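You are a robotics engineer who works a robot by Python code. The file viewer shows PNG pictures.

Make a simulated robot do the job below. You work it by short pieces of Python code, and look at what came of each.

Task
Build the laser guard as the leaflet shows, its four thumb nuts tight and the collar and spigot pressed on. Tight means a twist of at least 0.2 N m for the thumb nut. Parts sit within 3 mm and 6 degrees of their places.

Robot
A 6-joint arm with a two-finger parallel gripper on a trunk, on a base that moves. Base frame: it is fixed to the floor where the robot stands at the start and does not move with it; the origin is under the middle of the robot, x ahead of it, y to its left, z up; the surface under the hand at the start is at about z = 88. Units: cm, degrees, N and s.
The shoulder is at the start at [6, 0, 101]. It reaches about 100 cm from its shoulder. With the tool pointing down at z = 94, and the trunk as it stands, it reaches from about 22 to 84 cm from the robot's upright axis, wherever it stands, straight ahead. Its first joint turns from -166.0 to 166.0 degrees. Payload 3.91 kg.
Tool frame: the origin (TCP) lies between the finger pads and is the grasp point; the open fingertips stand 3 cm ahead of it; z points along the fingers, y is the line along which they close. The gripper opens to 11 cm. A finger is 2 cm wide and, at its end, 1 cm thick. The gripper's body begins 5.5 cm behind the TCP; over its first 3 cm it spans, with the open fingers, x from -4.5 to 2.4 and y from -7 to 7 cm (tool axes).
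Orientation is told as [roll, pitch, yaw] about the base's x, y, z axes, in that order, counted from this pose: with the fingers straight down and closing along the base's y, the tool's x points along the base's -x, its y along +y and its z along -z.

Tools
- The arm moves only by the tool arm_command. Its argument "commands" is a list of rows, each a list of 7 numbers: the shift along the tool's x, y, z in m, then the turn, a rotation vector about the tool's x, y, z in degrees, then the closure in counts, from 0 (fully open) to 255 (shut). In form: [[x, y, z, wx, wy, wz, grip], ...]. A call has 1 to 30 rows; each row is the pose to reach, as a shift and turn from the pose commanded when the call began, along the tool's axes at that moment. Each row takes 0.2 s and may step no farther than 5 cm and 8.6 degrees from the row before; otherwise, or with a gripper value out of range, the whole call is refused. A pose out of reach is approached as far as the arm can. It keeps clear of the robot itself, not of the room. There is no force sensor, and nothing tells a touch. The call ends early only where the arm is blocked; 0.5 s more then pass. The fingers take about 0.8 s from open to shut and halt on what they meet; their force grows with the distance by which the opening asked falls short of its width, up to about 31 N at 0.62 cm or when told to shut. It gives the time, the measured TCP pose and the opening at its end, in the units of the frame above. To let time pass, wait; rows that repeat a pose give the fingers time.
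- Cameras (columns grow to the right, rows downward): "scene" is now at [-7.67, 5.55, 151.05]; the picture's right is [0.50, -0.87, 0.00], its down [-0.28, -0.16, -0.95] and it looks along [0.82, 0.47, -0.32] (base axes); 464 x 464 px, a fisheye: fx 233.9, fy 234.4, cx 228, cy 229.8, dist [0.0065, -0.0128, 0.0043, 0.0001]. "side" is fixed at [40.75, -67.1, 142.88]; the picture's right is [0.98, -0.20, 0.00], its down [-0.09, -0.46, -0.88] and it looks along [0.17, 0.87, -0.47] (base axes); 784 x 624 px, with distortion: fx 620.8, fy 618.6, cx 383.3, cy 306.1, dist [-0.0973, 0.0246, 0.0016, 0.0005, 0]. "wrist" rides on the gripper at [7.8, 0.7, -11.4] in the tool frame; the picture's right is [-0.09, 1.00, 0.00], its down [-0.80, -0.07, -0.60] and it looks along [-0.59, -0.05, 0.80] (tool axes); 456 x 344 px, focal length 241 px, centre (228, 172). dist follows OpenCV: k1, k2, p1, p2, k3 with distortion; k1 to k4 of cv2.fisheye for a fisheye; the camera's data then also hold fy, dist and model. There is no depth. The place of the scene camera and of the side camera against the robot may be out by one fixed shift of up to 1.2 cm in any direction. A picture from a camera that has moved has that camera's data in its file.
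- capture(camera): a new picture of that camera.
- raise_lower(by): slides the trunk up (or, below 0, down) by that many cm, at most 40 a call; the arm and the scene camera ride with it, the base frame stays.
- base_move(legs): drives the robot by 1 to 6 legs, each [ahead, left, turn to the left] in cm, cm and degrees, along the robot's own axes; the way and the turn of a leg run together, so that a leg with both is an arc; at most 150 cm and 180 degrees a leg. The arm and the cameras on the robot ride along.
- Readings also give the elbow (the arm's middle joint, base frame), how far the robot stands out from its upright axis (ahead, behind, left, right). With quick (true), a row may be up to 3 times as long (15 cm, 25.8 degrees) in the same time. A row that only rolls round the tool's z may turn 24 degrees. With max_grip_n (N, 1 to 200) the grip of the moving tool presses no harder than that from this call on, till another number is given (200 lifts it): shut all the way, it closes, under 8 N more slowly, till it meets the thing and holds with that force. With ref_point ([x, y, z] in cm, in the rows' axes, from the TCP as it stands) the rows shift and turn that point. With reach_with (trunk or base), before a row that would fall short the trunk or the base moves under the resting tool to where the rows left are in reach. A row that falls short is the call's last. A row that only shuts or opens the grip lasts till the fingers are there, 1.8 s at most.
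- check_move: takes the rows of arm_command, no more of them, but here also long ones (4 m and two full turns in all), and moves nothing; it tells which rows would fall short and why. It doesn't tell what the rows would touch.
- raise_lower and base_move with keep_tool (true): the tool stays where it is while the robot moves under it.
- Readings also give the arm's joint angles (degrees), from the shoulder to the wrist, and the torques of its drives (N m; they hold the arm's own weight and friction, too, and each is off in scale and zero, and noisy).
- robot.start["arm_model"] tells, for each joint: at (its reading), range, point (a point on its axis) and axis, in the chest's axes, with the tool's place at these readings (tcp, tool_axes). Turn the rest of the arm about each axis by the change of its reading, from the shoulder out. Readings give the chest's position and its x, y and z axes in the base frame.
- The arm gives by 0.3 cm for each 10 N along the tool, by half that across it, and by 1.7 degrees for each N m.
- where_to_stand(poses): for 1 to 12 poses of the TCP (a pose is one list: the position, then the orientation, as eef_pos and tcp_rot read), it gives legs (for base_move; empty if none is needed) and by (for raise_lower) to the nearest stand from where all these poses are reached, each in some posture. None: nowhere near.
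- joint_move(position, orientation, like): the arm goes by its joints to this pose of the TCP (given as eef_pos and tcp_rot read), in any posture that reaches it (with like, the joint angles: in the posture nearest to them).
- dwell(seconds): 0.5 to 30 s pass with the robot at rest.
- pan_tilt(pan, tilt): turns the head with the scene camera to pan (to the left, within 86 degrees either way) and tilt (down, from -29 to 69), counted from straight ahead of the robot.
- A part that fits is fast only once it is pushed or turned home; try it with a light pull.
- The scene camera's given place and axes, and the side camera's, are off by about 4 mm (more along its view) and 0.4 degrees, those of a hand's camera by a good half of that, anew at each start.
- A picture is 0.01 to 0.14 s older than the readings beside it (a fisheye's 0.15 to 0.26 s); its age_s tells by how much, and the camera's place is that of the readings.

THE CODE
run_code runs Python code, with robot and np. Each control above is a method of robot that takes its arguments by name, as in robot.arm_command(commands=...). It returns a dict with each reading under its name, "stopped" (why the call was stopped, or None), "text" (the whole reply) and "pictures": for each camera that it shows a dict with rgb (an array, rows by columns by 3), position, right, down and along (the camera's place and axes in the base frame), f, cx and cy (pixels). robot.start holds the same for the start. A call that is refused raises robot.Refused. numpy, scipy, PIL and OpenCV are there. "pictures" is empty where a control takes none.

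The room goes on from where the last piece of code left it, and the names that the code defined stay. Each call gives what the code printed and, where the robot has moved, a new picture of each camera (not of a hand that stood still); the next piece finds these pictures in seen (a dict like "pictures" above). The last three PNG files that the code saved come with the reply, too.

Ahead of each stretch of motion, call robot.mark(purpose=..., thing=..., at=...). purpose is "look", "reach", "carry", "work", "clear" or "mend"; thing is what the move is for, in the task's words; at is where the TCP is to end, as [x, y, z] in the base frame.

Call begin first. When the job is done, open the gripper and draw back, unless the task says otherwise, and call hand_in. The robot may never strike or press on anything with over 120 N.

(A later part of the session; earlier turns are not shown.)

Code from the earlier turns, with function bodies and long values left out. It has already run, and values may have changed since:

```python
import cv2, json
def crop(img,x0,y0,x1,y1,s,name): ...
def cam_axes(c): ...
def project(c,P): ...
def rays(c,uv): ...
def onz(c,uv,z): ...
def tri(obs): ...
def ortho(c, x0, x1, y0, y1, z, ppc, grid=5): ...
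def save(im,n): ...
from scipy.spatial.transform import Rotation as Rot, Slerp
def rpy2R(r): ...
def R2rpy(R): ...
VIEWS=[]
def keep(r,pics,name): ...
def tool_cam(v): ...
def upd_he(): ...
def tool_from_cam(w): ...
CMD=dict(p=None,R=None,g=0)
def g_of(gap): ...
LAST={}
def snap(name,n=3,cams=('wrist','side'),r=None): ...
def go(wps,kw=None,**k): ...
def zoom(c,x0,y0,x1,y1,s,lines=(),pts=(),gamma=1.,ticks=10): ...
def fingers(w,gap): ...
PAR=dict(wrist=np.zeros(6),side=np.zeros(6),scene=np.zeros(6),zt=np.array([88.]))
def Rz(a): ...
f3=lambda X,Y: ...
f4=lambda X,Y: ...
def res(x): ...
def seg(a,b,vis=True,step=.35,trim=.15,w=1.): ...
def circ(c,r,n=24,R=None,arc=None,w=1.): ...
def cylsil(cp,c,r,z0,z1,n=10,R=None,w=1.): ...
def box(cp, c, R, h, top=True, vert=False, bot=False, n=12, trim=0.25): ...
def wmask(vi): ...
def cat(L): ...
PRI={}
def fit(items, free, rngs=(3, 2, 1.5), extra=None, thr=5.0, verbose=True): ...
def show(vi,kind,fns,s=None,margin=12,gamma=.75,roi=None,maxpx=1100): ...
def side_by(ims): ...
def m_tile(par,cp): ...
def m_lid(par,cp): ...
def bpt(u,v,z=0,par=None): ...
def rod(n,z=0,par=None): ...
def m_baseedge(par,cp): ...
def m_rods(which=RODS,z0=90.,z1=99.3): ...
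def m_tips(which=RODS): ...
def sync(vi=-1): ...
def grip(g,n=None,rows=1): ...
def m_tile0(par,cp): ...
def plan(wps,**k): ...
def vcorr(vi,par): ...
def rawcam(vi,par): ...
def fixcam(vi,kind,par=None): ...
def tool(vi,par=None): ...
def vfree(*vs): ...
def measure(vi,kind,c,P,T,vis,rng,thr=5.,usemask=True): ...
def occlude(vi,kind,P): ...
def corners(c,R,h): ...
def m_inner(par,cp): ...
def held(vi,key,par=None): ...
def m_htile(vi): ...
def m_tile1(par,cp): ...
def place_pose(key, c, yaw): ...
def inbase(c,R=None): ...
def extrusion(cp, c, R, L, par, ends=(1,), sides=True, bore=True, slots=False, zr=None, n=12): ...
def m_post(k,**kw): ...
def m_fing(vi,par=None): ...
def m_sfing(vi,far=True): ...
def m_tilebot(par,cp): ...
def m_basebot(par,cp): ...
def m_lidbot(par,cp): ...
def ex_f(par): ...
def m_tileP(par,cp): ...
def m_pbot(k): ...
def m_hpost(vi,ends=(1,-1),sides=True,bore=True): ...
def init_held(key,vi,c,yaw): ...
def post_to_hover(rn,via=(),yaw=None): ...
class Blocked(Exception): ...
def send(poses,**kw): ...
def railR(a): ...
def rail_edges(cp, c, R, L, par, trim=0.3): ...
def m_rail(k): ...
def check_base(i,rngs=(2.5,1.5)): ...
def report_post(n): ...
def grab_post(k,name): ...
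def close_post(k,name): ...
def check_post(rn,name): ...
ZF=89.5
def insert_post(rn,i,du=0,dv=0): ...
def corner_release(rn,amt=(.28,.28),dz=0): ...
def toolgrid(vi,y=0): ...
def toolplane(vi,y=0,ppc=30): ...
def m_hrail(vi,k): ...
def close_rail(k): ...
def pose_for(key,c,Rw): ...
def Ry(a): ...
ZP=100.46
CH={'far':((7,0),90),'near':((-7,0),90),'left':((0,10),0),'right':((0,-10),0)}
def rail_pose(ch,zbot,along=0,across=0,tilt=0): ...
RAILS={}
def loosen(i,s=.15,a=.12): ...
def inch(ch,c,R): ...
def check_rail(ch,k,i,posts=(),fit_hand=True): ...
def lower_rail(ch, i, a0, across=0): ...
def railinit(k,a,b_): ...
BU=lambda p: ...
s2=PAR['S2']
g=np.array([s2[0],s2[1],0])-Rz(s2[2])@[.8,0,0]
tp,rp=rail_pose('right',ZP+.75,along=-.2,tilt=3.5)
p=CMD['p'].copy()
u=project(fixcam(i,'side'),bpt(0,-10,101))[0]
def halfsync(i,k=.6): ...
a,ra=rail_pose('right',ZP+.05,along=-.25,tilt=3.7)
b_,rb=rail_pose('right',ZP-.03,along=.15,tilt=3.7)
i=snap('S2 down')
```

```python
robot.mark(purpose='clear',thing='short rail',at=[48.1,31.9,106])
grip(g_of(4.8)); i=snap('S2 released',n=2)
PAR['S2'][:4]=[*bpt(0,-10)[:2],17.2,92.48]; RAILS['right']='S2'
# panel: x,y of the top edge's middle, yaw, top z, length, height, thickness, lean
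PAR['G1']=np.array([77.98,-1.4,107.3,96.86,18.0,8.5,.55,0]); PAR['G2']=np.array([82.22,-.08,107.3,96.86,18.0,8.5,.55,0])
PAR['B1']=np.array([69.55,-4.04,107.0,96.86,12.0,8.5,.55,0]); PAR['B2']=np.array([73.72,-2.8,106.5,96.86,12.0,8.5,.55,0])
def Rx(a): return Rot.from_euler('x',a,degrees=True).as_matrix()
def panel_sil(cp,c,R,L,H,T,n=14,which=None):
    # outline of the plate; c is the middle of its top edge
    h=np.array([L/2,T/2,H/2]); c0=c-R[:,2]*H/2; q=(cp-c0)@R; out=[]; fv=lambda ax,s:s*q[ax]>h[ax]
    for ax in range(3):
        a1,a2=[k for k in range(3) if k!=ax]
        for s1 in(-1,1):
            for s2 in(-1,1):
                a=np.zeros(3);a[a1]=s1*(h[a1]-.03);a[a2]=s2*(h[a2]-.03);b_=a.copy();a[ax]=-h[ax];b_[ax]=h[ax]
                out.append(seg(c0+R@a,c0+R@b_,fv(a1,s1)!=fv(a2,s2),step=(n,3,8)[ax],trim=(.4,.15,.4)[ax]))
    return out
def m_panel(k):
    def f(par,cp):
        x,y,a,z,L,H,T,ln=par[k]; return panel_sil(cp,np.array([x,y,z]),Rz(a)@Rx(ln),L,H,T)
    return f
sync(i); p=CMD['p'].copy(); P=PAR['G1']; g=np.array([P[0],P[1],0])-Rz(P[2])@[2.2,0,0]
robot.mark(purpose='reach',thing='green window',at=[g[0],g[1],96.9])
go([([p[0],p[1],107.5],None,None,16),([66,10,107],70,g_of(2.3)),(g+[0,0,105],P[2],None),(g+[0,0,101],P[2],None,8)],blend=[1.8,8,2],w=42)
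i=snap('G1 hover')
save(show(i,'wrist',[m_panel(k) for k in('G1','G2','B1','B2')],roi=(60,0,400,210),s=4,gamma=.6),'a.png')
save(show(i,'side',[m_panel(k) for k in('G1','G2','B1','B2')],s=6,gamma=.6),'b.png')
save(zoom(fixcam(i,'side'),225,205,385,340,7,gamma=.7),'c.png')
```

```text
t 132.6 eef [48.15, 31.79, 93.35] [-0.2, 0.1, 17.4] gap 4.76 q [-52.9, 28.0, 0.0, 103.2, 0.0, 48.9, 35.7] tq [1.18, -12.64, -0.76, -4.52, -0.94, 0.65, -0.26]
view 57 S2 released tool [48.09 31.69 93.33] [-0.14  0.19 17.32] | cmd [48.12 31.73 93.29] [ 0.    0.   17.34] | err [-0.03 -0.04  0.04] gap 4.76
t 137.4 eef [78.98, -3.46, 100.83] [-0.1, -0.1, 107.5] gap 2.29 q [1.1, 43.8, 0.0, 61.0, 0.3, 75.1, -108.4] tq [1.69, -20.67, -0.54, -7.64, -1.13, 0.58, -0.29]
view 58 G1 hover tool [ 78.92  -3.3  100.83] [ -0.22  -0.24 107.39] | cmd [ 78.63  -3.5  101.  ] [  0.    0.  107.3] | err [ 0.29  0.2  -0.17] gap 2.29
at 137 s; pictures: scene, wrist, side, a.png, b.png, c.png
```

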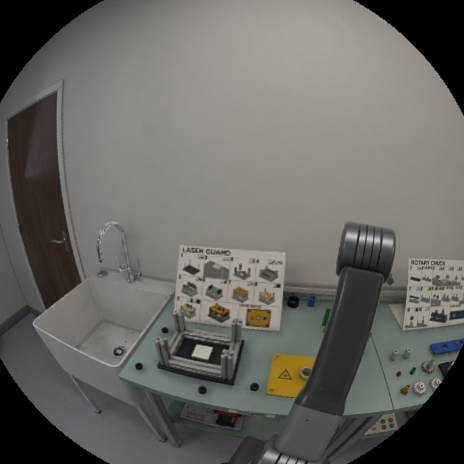

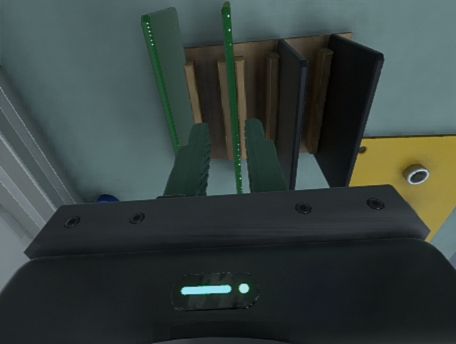

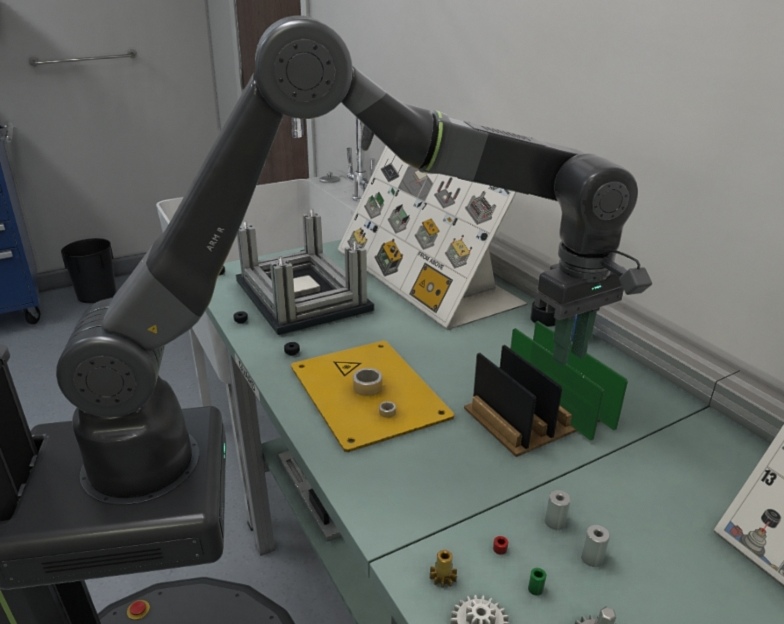

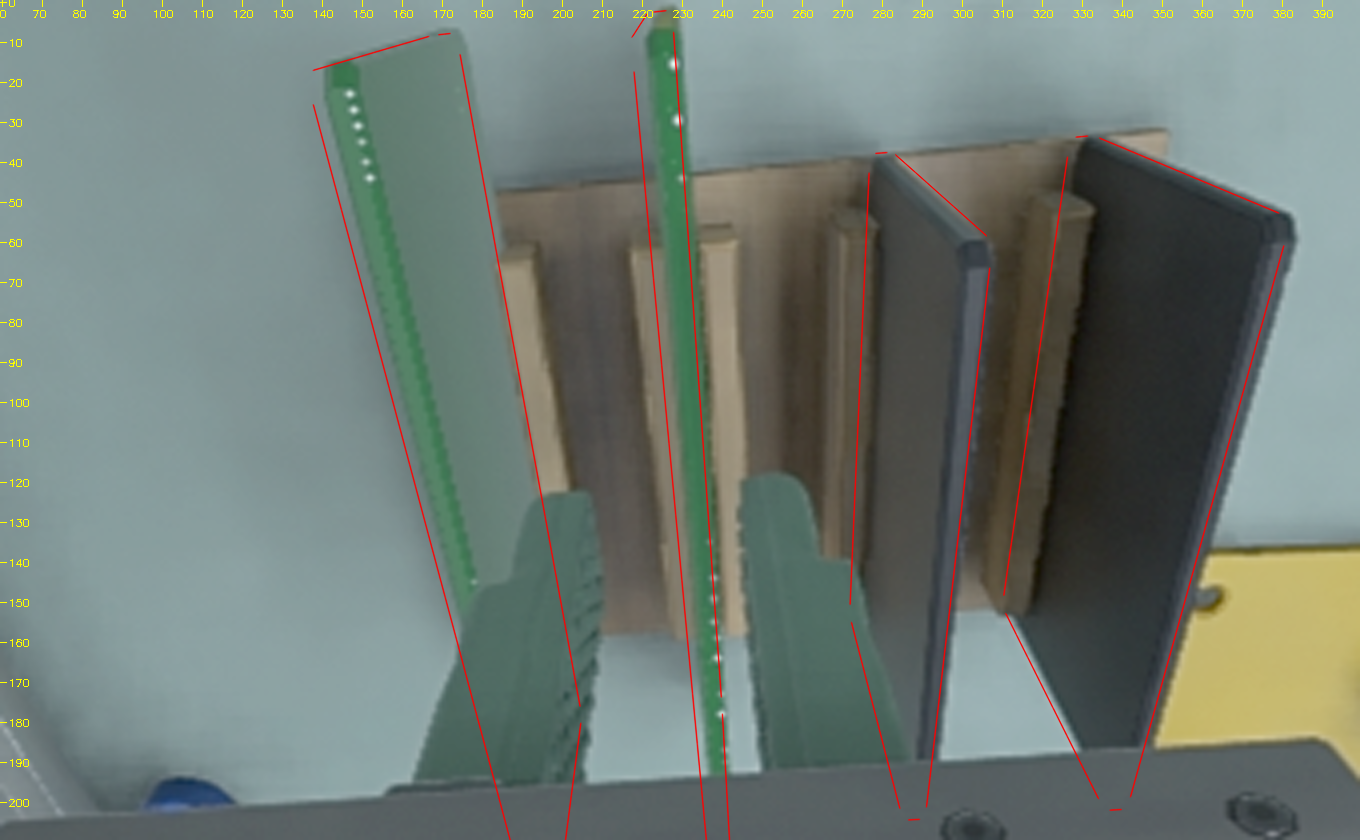

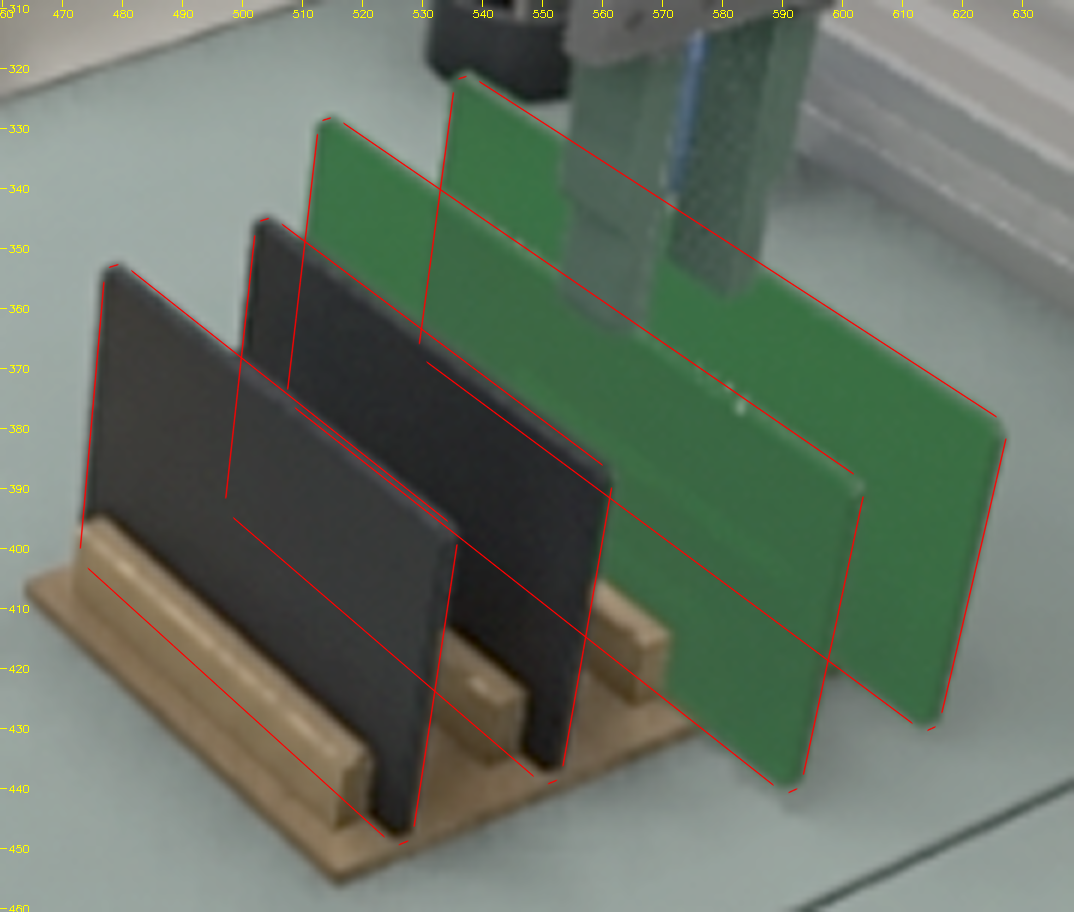

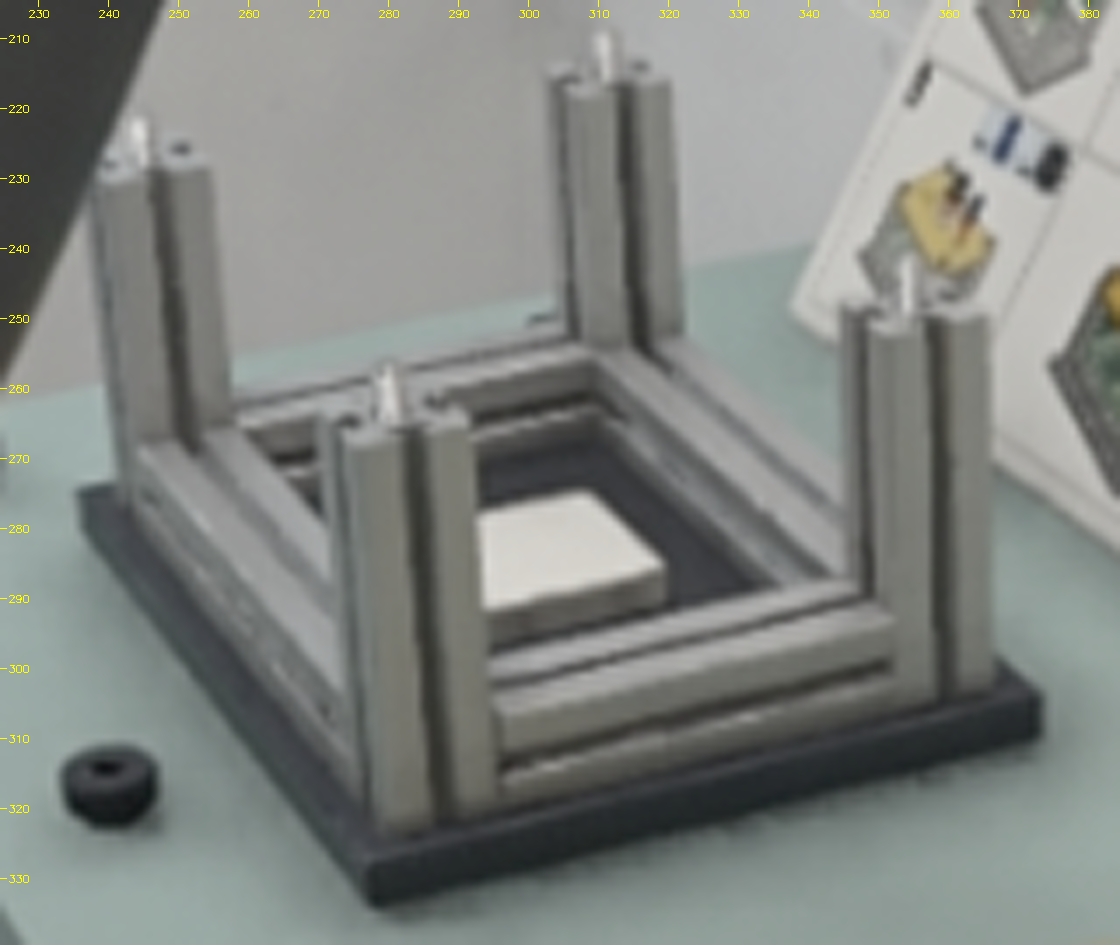

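```python
for k in('G1','G2','B1','B2'):
    PAR[k][:2]+=Rz(107.3)[:2,1]*.12; PAR[k][6]=.5
    PRI[k]=(PAR[k].copy(),np.array([.5,.5,1,.2,.3,.2,.1,1.]))
its=[(58,'wrist',m_panel(k)) for k in('G1','G2','B1','B2')]+[(57,'side',m_panel(k)) for k in('G1','G2','B1','B2')]+[(58,'wrist',m_lid)]
fit(its,dict(G1=None,G2=None,B1=None,B2=None,**loosen(58)),rngs=(3,2,1.5))
save(show(58,'wrist',[m_panel(k) for k in('G1','G2','B1','B2')],roi=(60,0,400,210),s=4,gamma=.6),'a.png')
print((np.array([*PAR['G1'][:2],PAR['G1'][3]])-tool(58)[0])@tool(58)[1])
```

```text
G1 [ 77.835  -1.499 106.83   96.775  18.197   8.081   0.501  -0.321] sd [0.023 0.039 0.114 0.035 0.055 0.045 0.013 0.178]
G2 [ 82.09   -0.21  106.784  96.999  18.211   8.235   0.497  -0.18 ] sd [0.043 0.056 0.202 0.045 0.069 0.056 0.053 0.393]
B1 [ 69.459  -4.179 107.186  97.007  11.984   8.349   0.587   0.16 ] sd [0.019 0.027 0.113 0.029 0.037 0.047 0.033 0.202]
B2 [ 73.563  -2.954 107.83   96.829  11.955   8.237   0.393  -0.296] sd [0.023 0.04  0.212 0.038 0.065 0.066 0.033 0.207]
v58 [ 0.007 -0.141 -0.001  0.093  0.033 -0.046] sd [0.046 0.045 0.044 0.081 0.1   0.091]
58w:39/0.19 58w:24/0.15 58w:29/0.07 58w:29/0.17 57s:32/0.15 57s:39/0.20 57s:37/0.19 57s:33/0.26 58w:12/0.20
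[-2.14109755  0.48431879  4.07748021]
at 137 s; pictures: a.png
```

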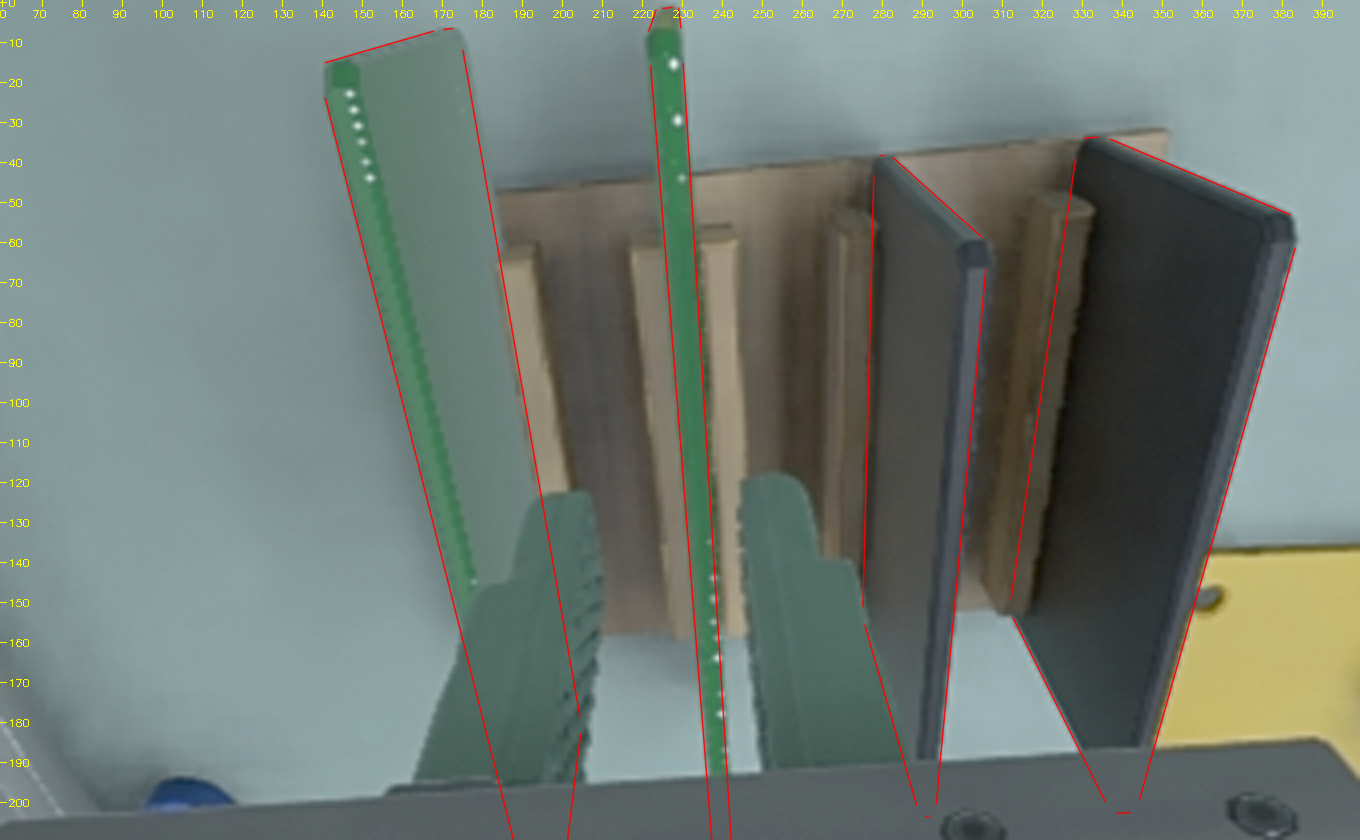

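```python
for k in('G1','G2'): PAR[k][3:]=[96.88,18.12,8.3,.5,0]
for k in('B1','B2'): PAR[k][3:]=[96.88,12.05,8.3,.5,0]
halfsync(58,.8); P=PAR['G1']; P[2]=107.0; g=np.array([P[0],P[1],0])-Rz(P[2])@[2.5,0,0]
go([(g+[0,0,100.1],P[2],None,3),(g+[0,0,96.9],P[2],None,6)],blend=.3)
def around_panel(k):
    i=snap(k+' around',n=2)
    PRI[k]=(PAR[k].copy(),np.array([.5,.5,1,.2,.3,.2,.1,.7]))
    fit([(i,'wrist',m_panel(k))],{k:[0,1,2,7]},rngs=(4,2,1.5))
    q=(np.array([*PAR[k][:2],PAR[k][3]])-tool(i)[0])@tool(i)[1]; dy=PAR[k][2]-R2rpy(tool(i)[1])[2]
    print('panel in the tool',q.round(2),'yaw',round(dy,2))
    save(show(i,'wrist',[m_panel(k)],roi=(170,0,290,200),s=5),'a.png'); return i,q
i,q=around_panel('G1')
```

```text
t 138.8 eef [78.65, -3.7, 97.0] [-0.2, 0.2, 107.4] gap 2.29 q [1.3, 45.7, 0.0, 64.3, -0.2, 69.7, -108.5] tq [2.37, -21.62, -0.86, -6.65, -1.09, 0.56, -0.28]
view 59 G1 around tool [78.74 -3.78 96.96] [ -0.19   0.23 107.34] | cmd [78.57 -3.89 96.9 ] [  0.   0. 107.] | err [0.17 0.11 0.06] gap 2.29
G1 [ 77.796  -1.549 107.76   96.88   18.12    8.3     0.5     0.57 ] sd [0.017 0.012 0.12  0.136]
59w:28/0.24
panel in the tool [-2.41  0.23  0.07] yaw 0.42
at 139 s; pictures: scene, wrist, side, a.png
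```

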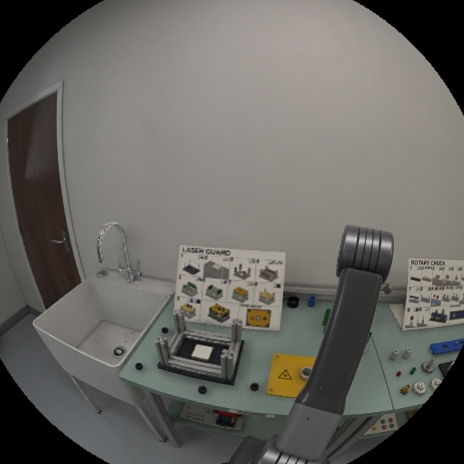

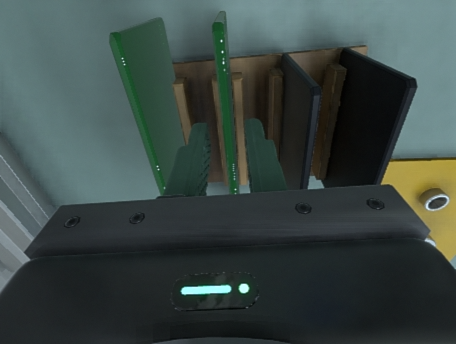

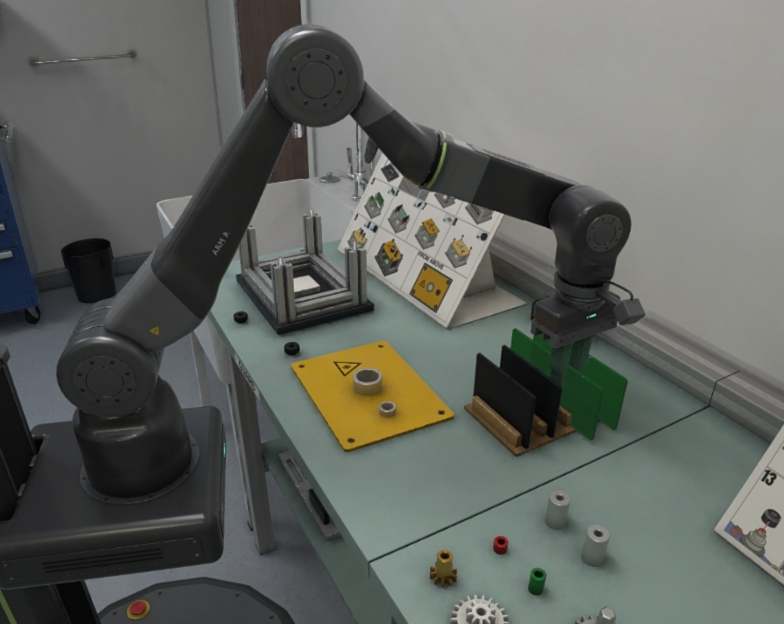

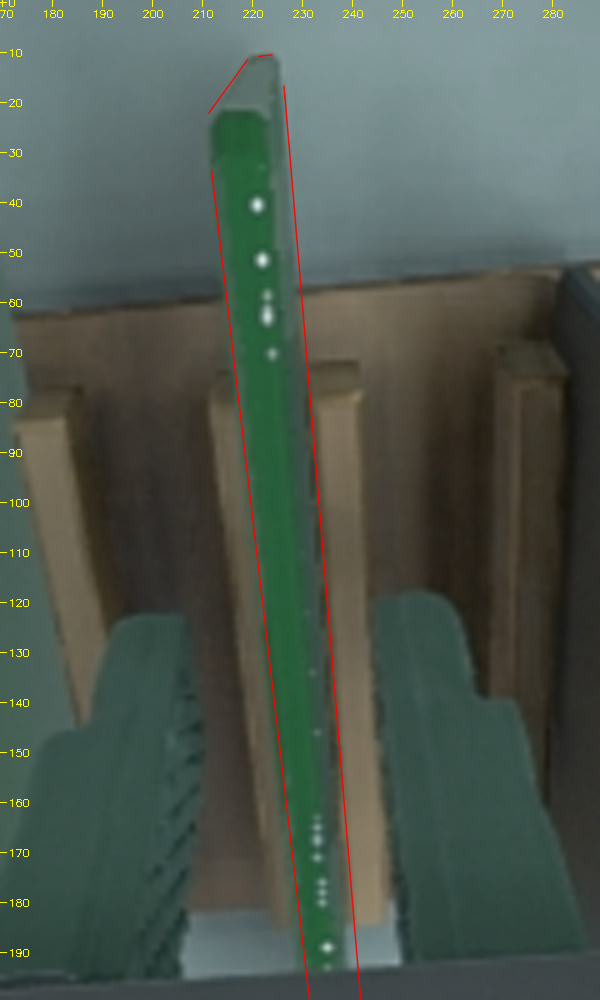

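```python
def m_hpanel(vi,k):
    def f(par,cp):
        c,R=held(vi,'h_panel',par); L,H,T=par[k][4:7]; return panel_sil(cp,c,R,L,H,T)
    return f
def close_panel(k,i,q):
    p=CMD['p']+CMD['R']@[0,q[1]*.8,0]
    send([(p,CMD['R'],CMD['g'])]); grip(255)
    j=snap(k+' gripped',n=2); P=PAR[k]; yt=R2rpy(tool(i)[1])[2]; a=P[2]+180*round((yt-P[2])/180)
    init_held('h_panel',i,[P[0],P[1],P[3]],a); PAR['h_panel'][[1,3,5]]=0
    PAR['h_panel'][2]=(tool(i)[0][2]+tool(j)[0][2]+VIEWS[i]['p'][2]+VIEWS[j]['p'][2])/4-P[3]
    PRI['h_panel']=(PAR['h_panel'].copy(),np.array([.5,.02,.03,.15,.25,.15])); print(PAR['h_panel'])
    return j
def panel_pose(ch,k,zbot,along=0,across=0,tilt=0,yaw=0):
    (u,v),a=CH[ch]; b=PAR['base']; u=np.sign(u)*b[3]; v=np.sign(v)*b[4]; Ra=Rz(b[2]+a); Rw=Ra@Rz(yaw)@Ry(tilt)
    cb=bpt(u,v,zbot)+Ra@[along,across,0]
    return pose_for('h_panel',cb+Rw[:,2]*PAR[k][5],Rw)
def m_railP(ch):
    def f(par,cp):
        k=RAILS[ch]; x,y,a,z,L=par[k]; return rail_edges(cp,[x,y,z-par['ext'][0]],Rz(a),L,par,trim=1.)
    return f
PANELS={}
def check_panel(ch,k,i,posts=(),fit_hand=True,rails=()):
    VIEWS[i]['occ']=[]
    if fit_hand: fit([(i,'wrist',m_hpanel(i,k))],dict(h_panel=None),thr=3,rngs=(3,2,1.5))
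    c,R=held(i,'h_panel'); L,H,T=PAR[k][4:7]; cam=fixcam(i,'wrist')
    def safe_occ(P,d=None):
        P=np.array(P)
        if ((P-cam['position'])@cam['along']).min()>1.5: VIEWS[i]['occ'].append(('wrist',cv2.convexHull(project(cam,P).astype(np.float32)),np.abs(P[:,2].mean()-cam['position'][2])+1 if d is None else d))
    safe_occ(corners(c-R[:,2]*H/2,R,[L/2,T/2,H/2]),0)
    its=[(i,'wrist',m_tileP)]+[(i,'wrist',m_post(n,sides=False)) for n in posts]+[(i,'wrist',m_railP(r_)) for r_ in rails]
    fit(its,loosen(i),rngs=(3.5,2,1.5))
    c,R=held(i,'h_panel')
    for nm,s in(('near end',-1),('far end',1)):
        q,a=inch(ch,c+R@[s*L/2,0,-H],R); print(nm,'along,across,z',q.round(2))
    print('angles',a.round(2))
    save(show(i,'wrist',[m_hpanel(i,k),m_tileP]+[m_post(n,sides=False) for n in posts]+[m_railP(r_) for r_ in rails],gamma=.6,roi=(0,0,456,210),s=3),'a.png')
    u=project(cam,c+R@[-L/2,0,-H])[0]
    save(zoom(fixcam(i,'wrist'),u[0]-40,max(0,u[1]-30),u[0]+40,max(0,u[1]-30)+60,12,gamma=.9),'b.png')
    save(show(i,'side',[m_hpanel(i,k)],s=9,gamma=.7),'c.png')
close_panel('G1',59,q)
tp,rp=panel_pose('far','G1',ZP+.5); print(tp,rp)
robot.mark(purpose='carry',thing='green window',at=list(panel_pose('far','G1',91.8)[0].round(1)))
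p=CMD['p'].copy()
go([(p+[0,0,3],None,None,7),(p+[0,0,14.5],None,None,16),(tp+[0,0,2.6],rp,None),(tp,rp,None,3)],blend=[.5,4,1.2])
i=snap('G1 over slots')
check_panel('far','G1',i,posts=['FR'],rails=['near','right'])
```

```text
t 139.3 eef [78.36, -3.84, 97.01] [-0.2, 0.2, 107.4] gap 2.29 q [1.4, 45.4, 0.0, 64.8, -0.2, 69.5, -108.6] tq [2.3, -21.01, -0.57, -6.79, -1.06, 0.57, -0.33]
t 140.1 eef [78.34, -3.81, 97.03] [-0.1, 0.3, 107.4] gap 0.46 q [1.4, 45.4, 0.0, 64.8, -0.2, 69.5, -108.6] tq [2.11, -21.51, -0.57, -6.52, -1.08, 0.63, -0.32]
view 60 G1 gripped tool [78.4  -3.75 97.05] [ -0.17   0.21 107.35] | cmd [78.39 -3.94 96.9 ] [  0.   0. 107.] | err [0.02 0.19 0.15] gap 0.46
[-2.41342511  0.          0.12862531  0.         -0.22996998  0.        ]
[ 53.26372933  41.3930783  109.39831109] [ -0.           0.22996998 107.236828  ]
t 145.4 eef [53.07, 41.45, 109.26] [-0.1, 0.3, 107.4] gap 0.46 q [-55.2, 27.6, 0.0, 73.2, -0.3, 79.2, -52.0] tq [2.71, -16.43, -0.77, -7.73, -1.17, 0.55, -0.37]
view 61 G1 over slots tool [ 53.03  41.52 109.24] [ -0.11   0.35 107.36] | cmd [ 53.26  41.39 109.4 ] [ -0.     0.23 107.24] | err [-0.23  0.13 -0.16] gap 0.46
h_panel [-2.422  0.005  0.129 -0.024 -0.144  0.075] sd [0.02  0.015 0.03  0.092 0.195 0.105]
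61w:19/0.17
v61 [ 0.065 -0.042 -0.062  0.033  0.073 -0.037] sd [0.042 0.036 0.045 0.078 0.096 0.068]
61w:48/0.12 61w:10/0.37 61w:32/0.17 61w:8/0.37
near end along,across,z [ -8.93   0.15 100.77]
far end along,across,z [  9.19   0.15 100.72]
angles [-0.03  0.15  0.02]
at 145 s; pictures: scene, wrist, side, a.png, b.png, c.png
```

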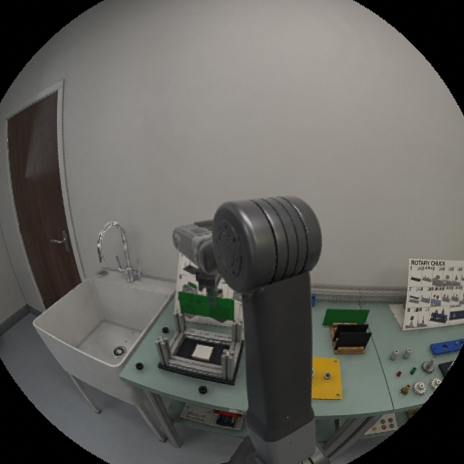

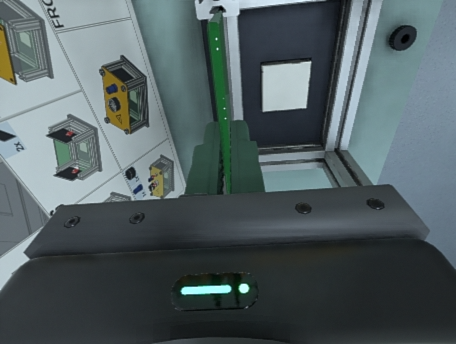

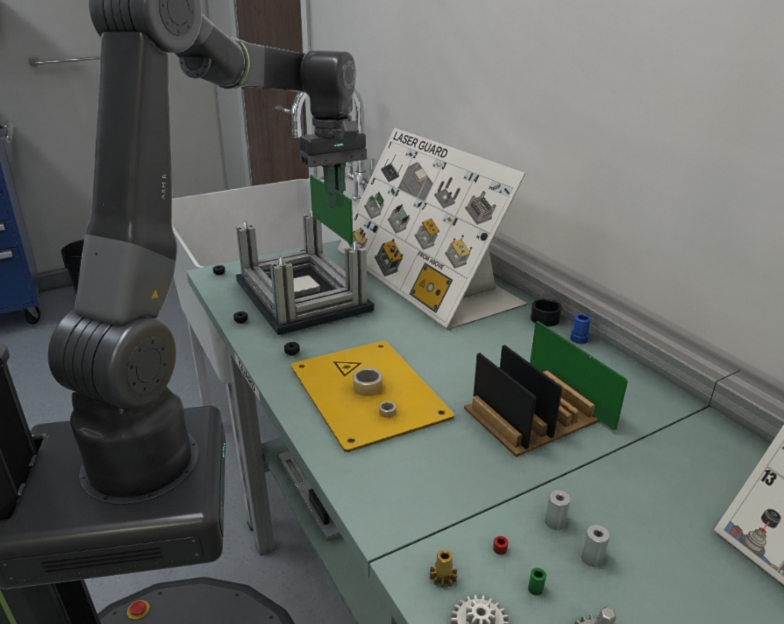

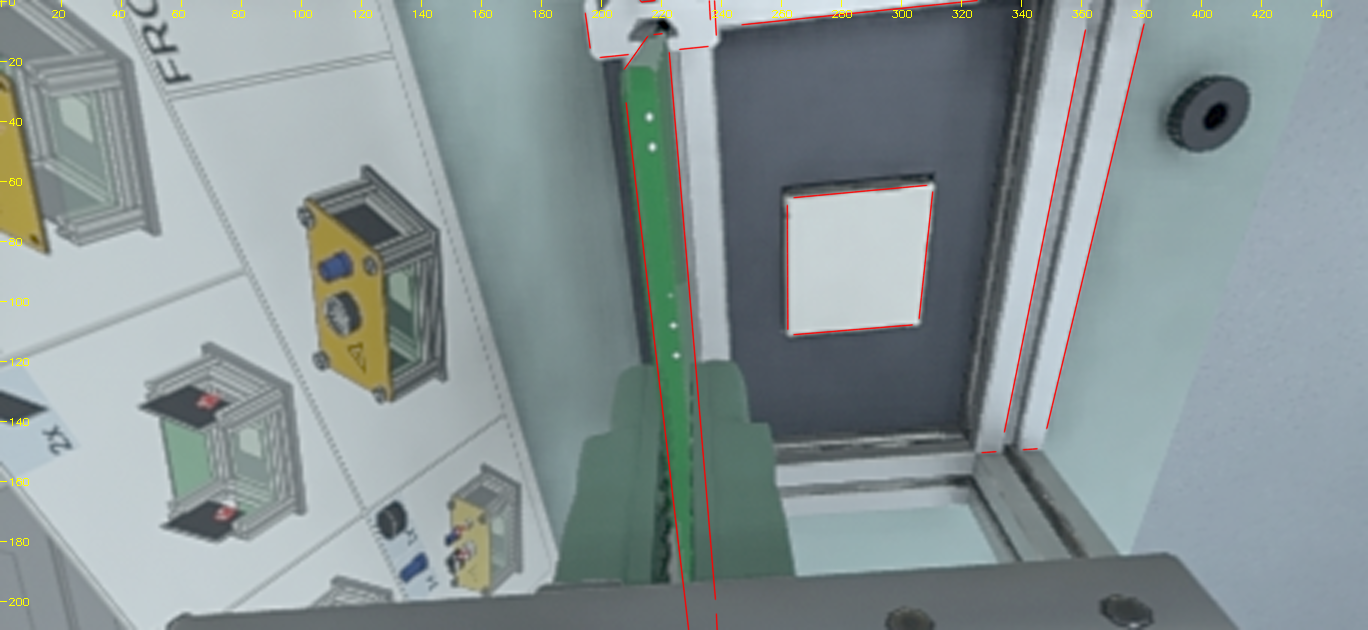

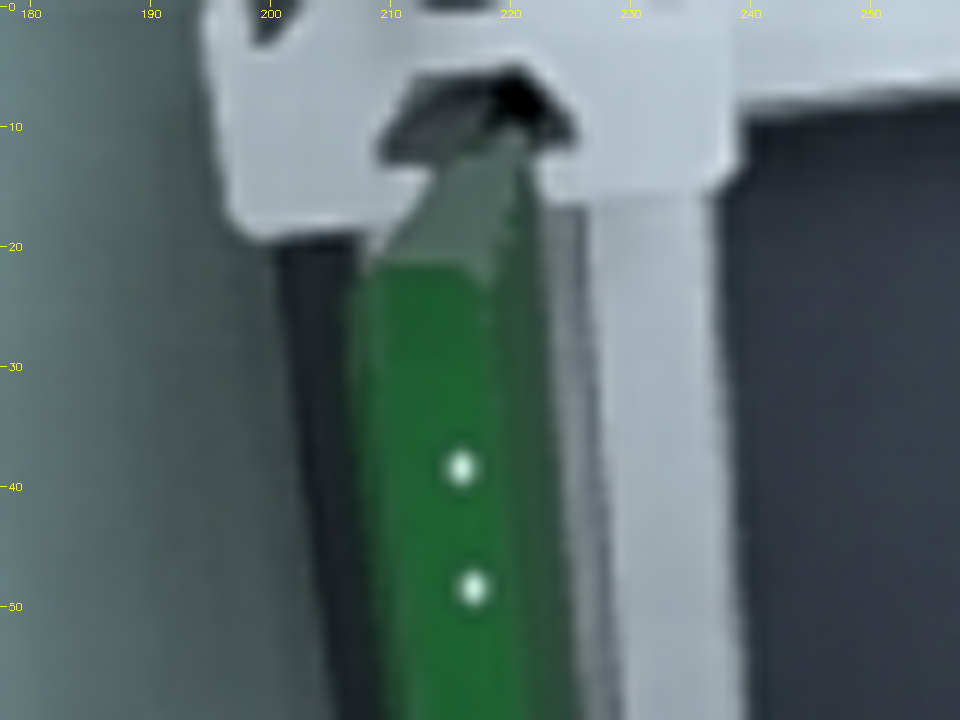

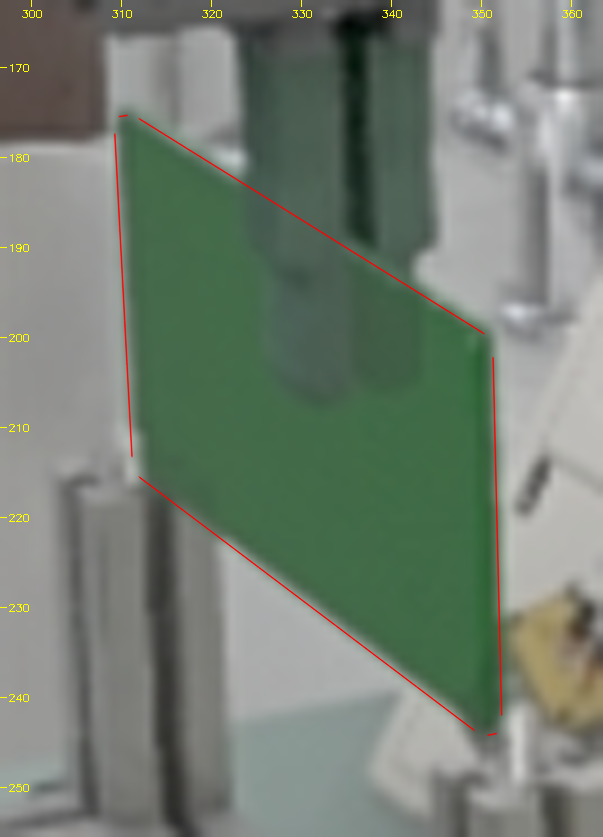

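```python
halfsync(61,.8)
a,ra=panel_pose('far','G1',ZP+.25,across=.01); b_,rb=panel_pose('far','G1',ZP-.7,across=.01)
go([(a,ra,None),(b_,rb,None)],v=1.2,blend=.05)
i=snap('G1 entered')
check_panel('far','G1',i,posts=['FR'],rails=['near','right'])
```

```text
t 146.8 eef [53.22, 41.27, 108.17] [-0.1, 0.3, 107.4] gap 0.46 q [-54.9, 28.0, 0.0, 74.4, -0.3, 77.6, -52.3] tq [1.94, -15.37, -0.77, -7.72, -1.16, 0.57, -0.26]
view 62 G1 entered tool [ 53.23  41.28 108.1 ] [ -0.12   0.24 107.36] | cmd [ 53.26  41.38 108.2 ] [ -0.02   0.14 107.31] | err [-0.04 -0.11 -0.1 ] gap 0.46
h_panel [-2.369 -0.01   0.124 -0.113 -0.329 -0.151] sd [0.024 0.014 0.03  0.099 0.185 0.11 ]
62w:19/0.32
v62 [ 0.014 -0.046  0.076 -0.035  0.044 -0.062] sd [0.039 0.03  0.046 0.074 0.094 0.068]
62w:48/0.14 62w:12/0.11 62w:32/0.32 62w:13/0.44
near end along,across,z [-9.25  0.04 99.72]
far end along,across,z [ 8.87  0.1  99.74]
angles [ 0.04 -0.06  0.21]
at 147 s; pictures: scene, wrist, side, a.png, b.png, c.png
```

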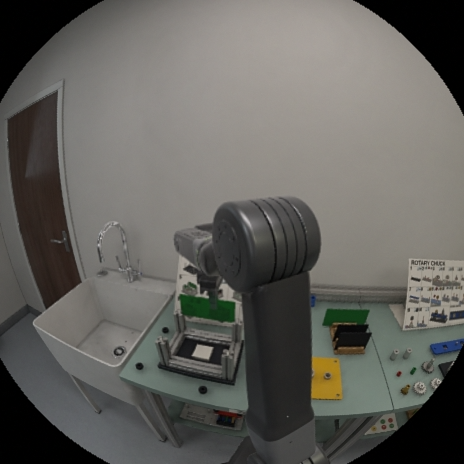

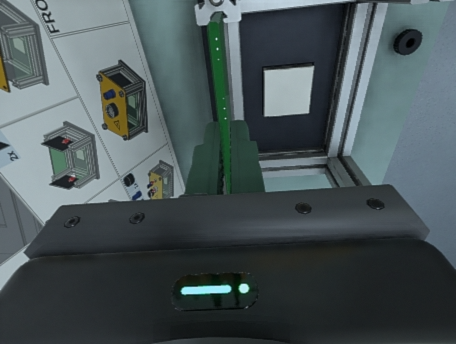

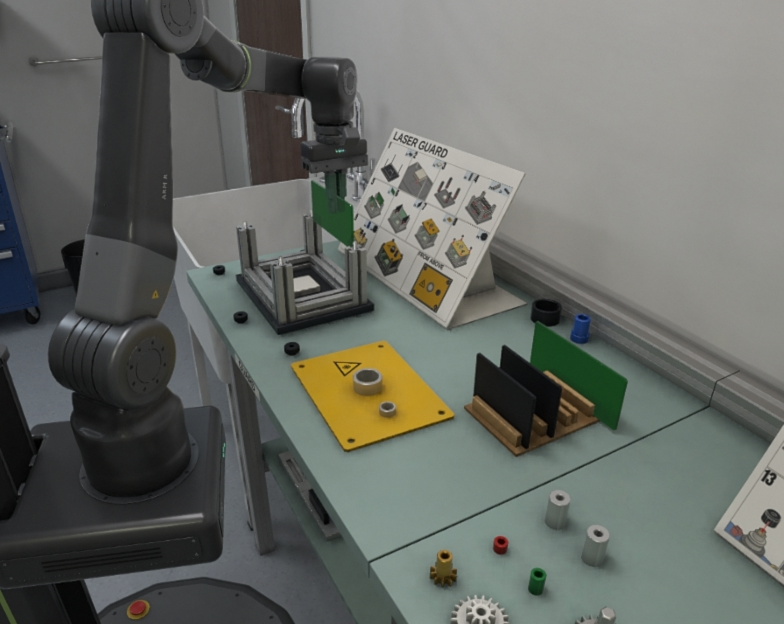

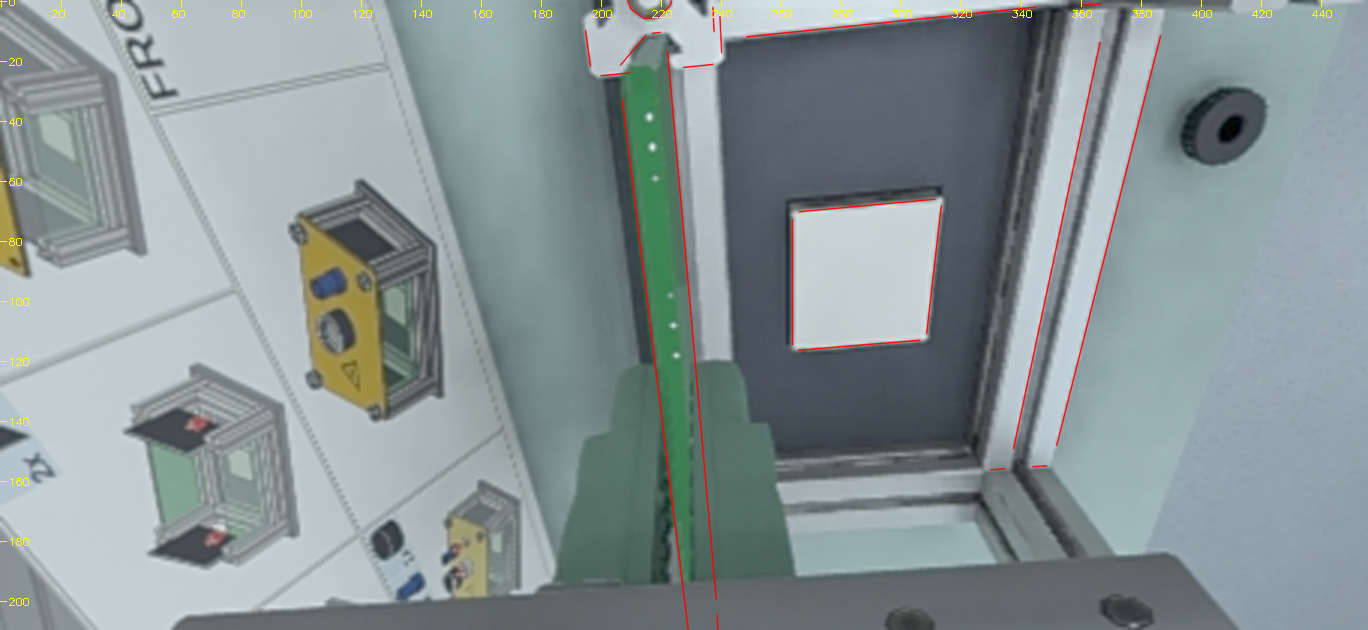

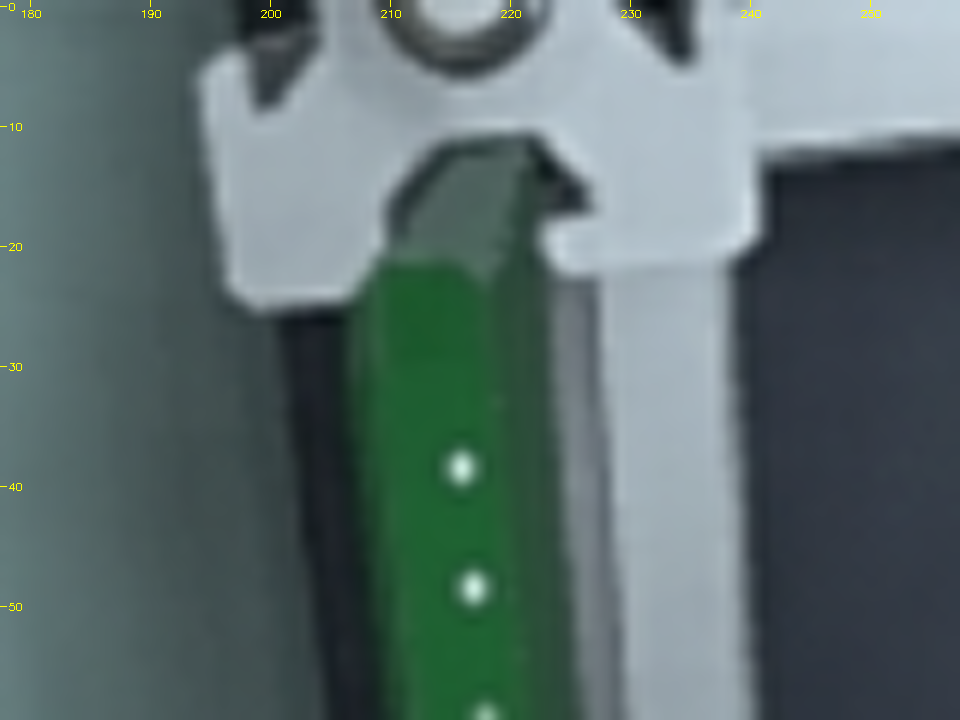

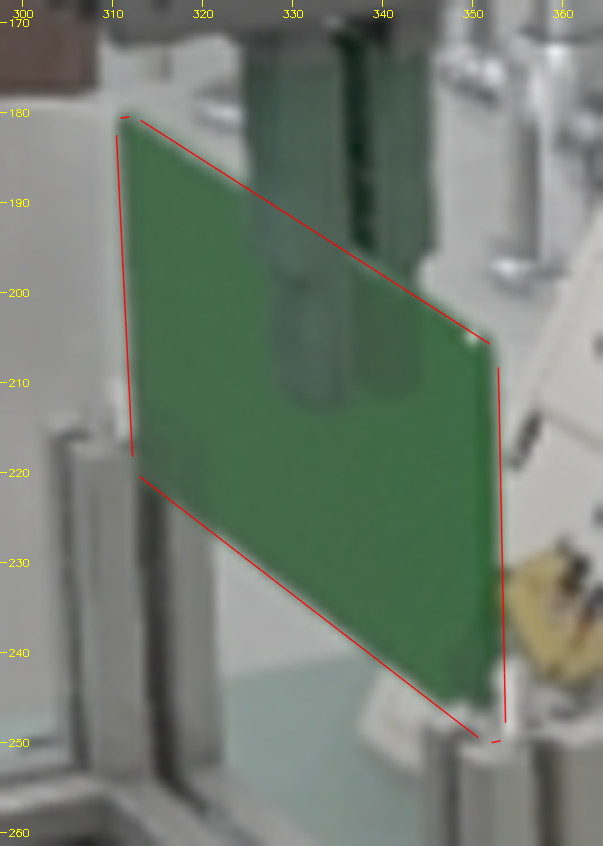

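```python
def lower_panel(ch,k,dalong=0,dacross=0,zend=91.66):
    (u,v),a=CH[ch]; Ra=Rz(PAR['base'][2]+a); c,R=held(len(VIEWS)-1,'h_panel'); zb=c[2]-PAR[k][5]
    p=CMD['p']+Ra@[dalong,dacross,0]
    go([(p+[0,0,-1.5],None,None,4),(p+[0,0,92.9-zb],None,None,7),(p+[0,0,zend-zb],None,None,2)],blend=.2)
PRI['h_panel']=(PAR['h_panel'].copy(),np.array([.5,.02,.03,.15,.25,.15]))
lower_panel('far','G1',dalong=.1,dacross=-.03)
i=snap('G1 down')
check_panel('far','G1',i,rails=['near','right'])
```

```text
t 148.9 eef [53.13, 41.51, 100.19] [-0.2, 0.2, 107.4] gap 0.46 q [-55.2, 32.7, 0.0, 81.1, -0.3, 66.1, -52.0] tq [1.75, -14.8, -0.73, -5.7, -1.09, 0.64, -0.35]
view 63 G1 down tool [ 53.14  41.44 100.3 ] [ -0.16   0.28 107.38] | cmd [ 53.26  41.49 100.12] [ -0.02   0.14 107.31] | err [-0.12 -0.05  0.18] gap 0.46
h_panel [-2.494 -0.015  0.124 -0.128 -0.394 -0.153] sd [0.019 0.015 0.03  0.125 0.215 0.111]
63w:15/0.32
v63 [-0.025  0.1   -0.106 -0.138  0.095 -0.067] sd [0.039 0.036 0.036 0.092 0.108 0.075]
63w:47/0.15 63w:22/0.23 63w:13/0.16
near end along,across,z [-8.82  0.08 91.74]
far end along,across,z [ 9.3   0.16 91.74]
angles [ 0.1  -0.01  0.23]
at 149 s; pictures: scene, wrist, side, a.png, b.png, c.png
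```

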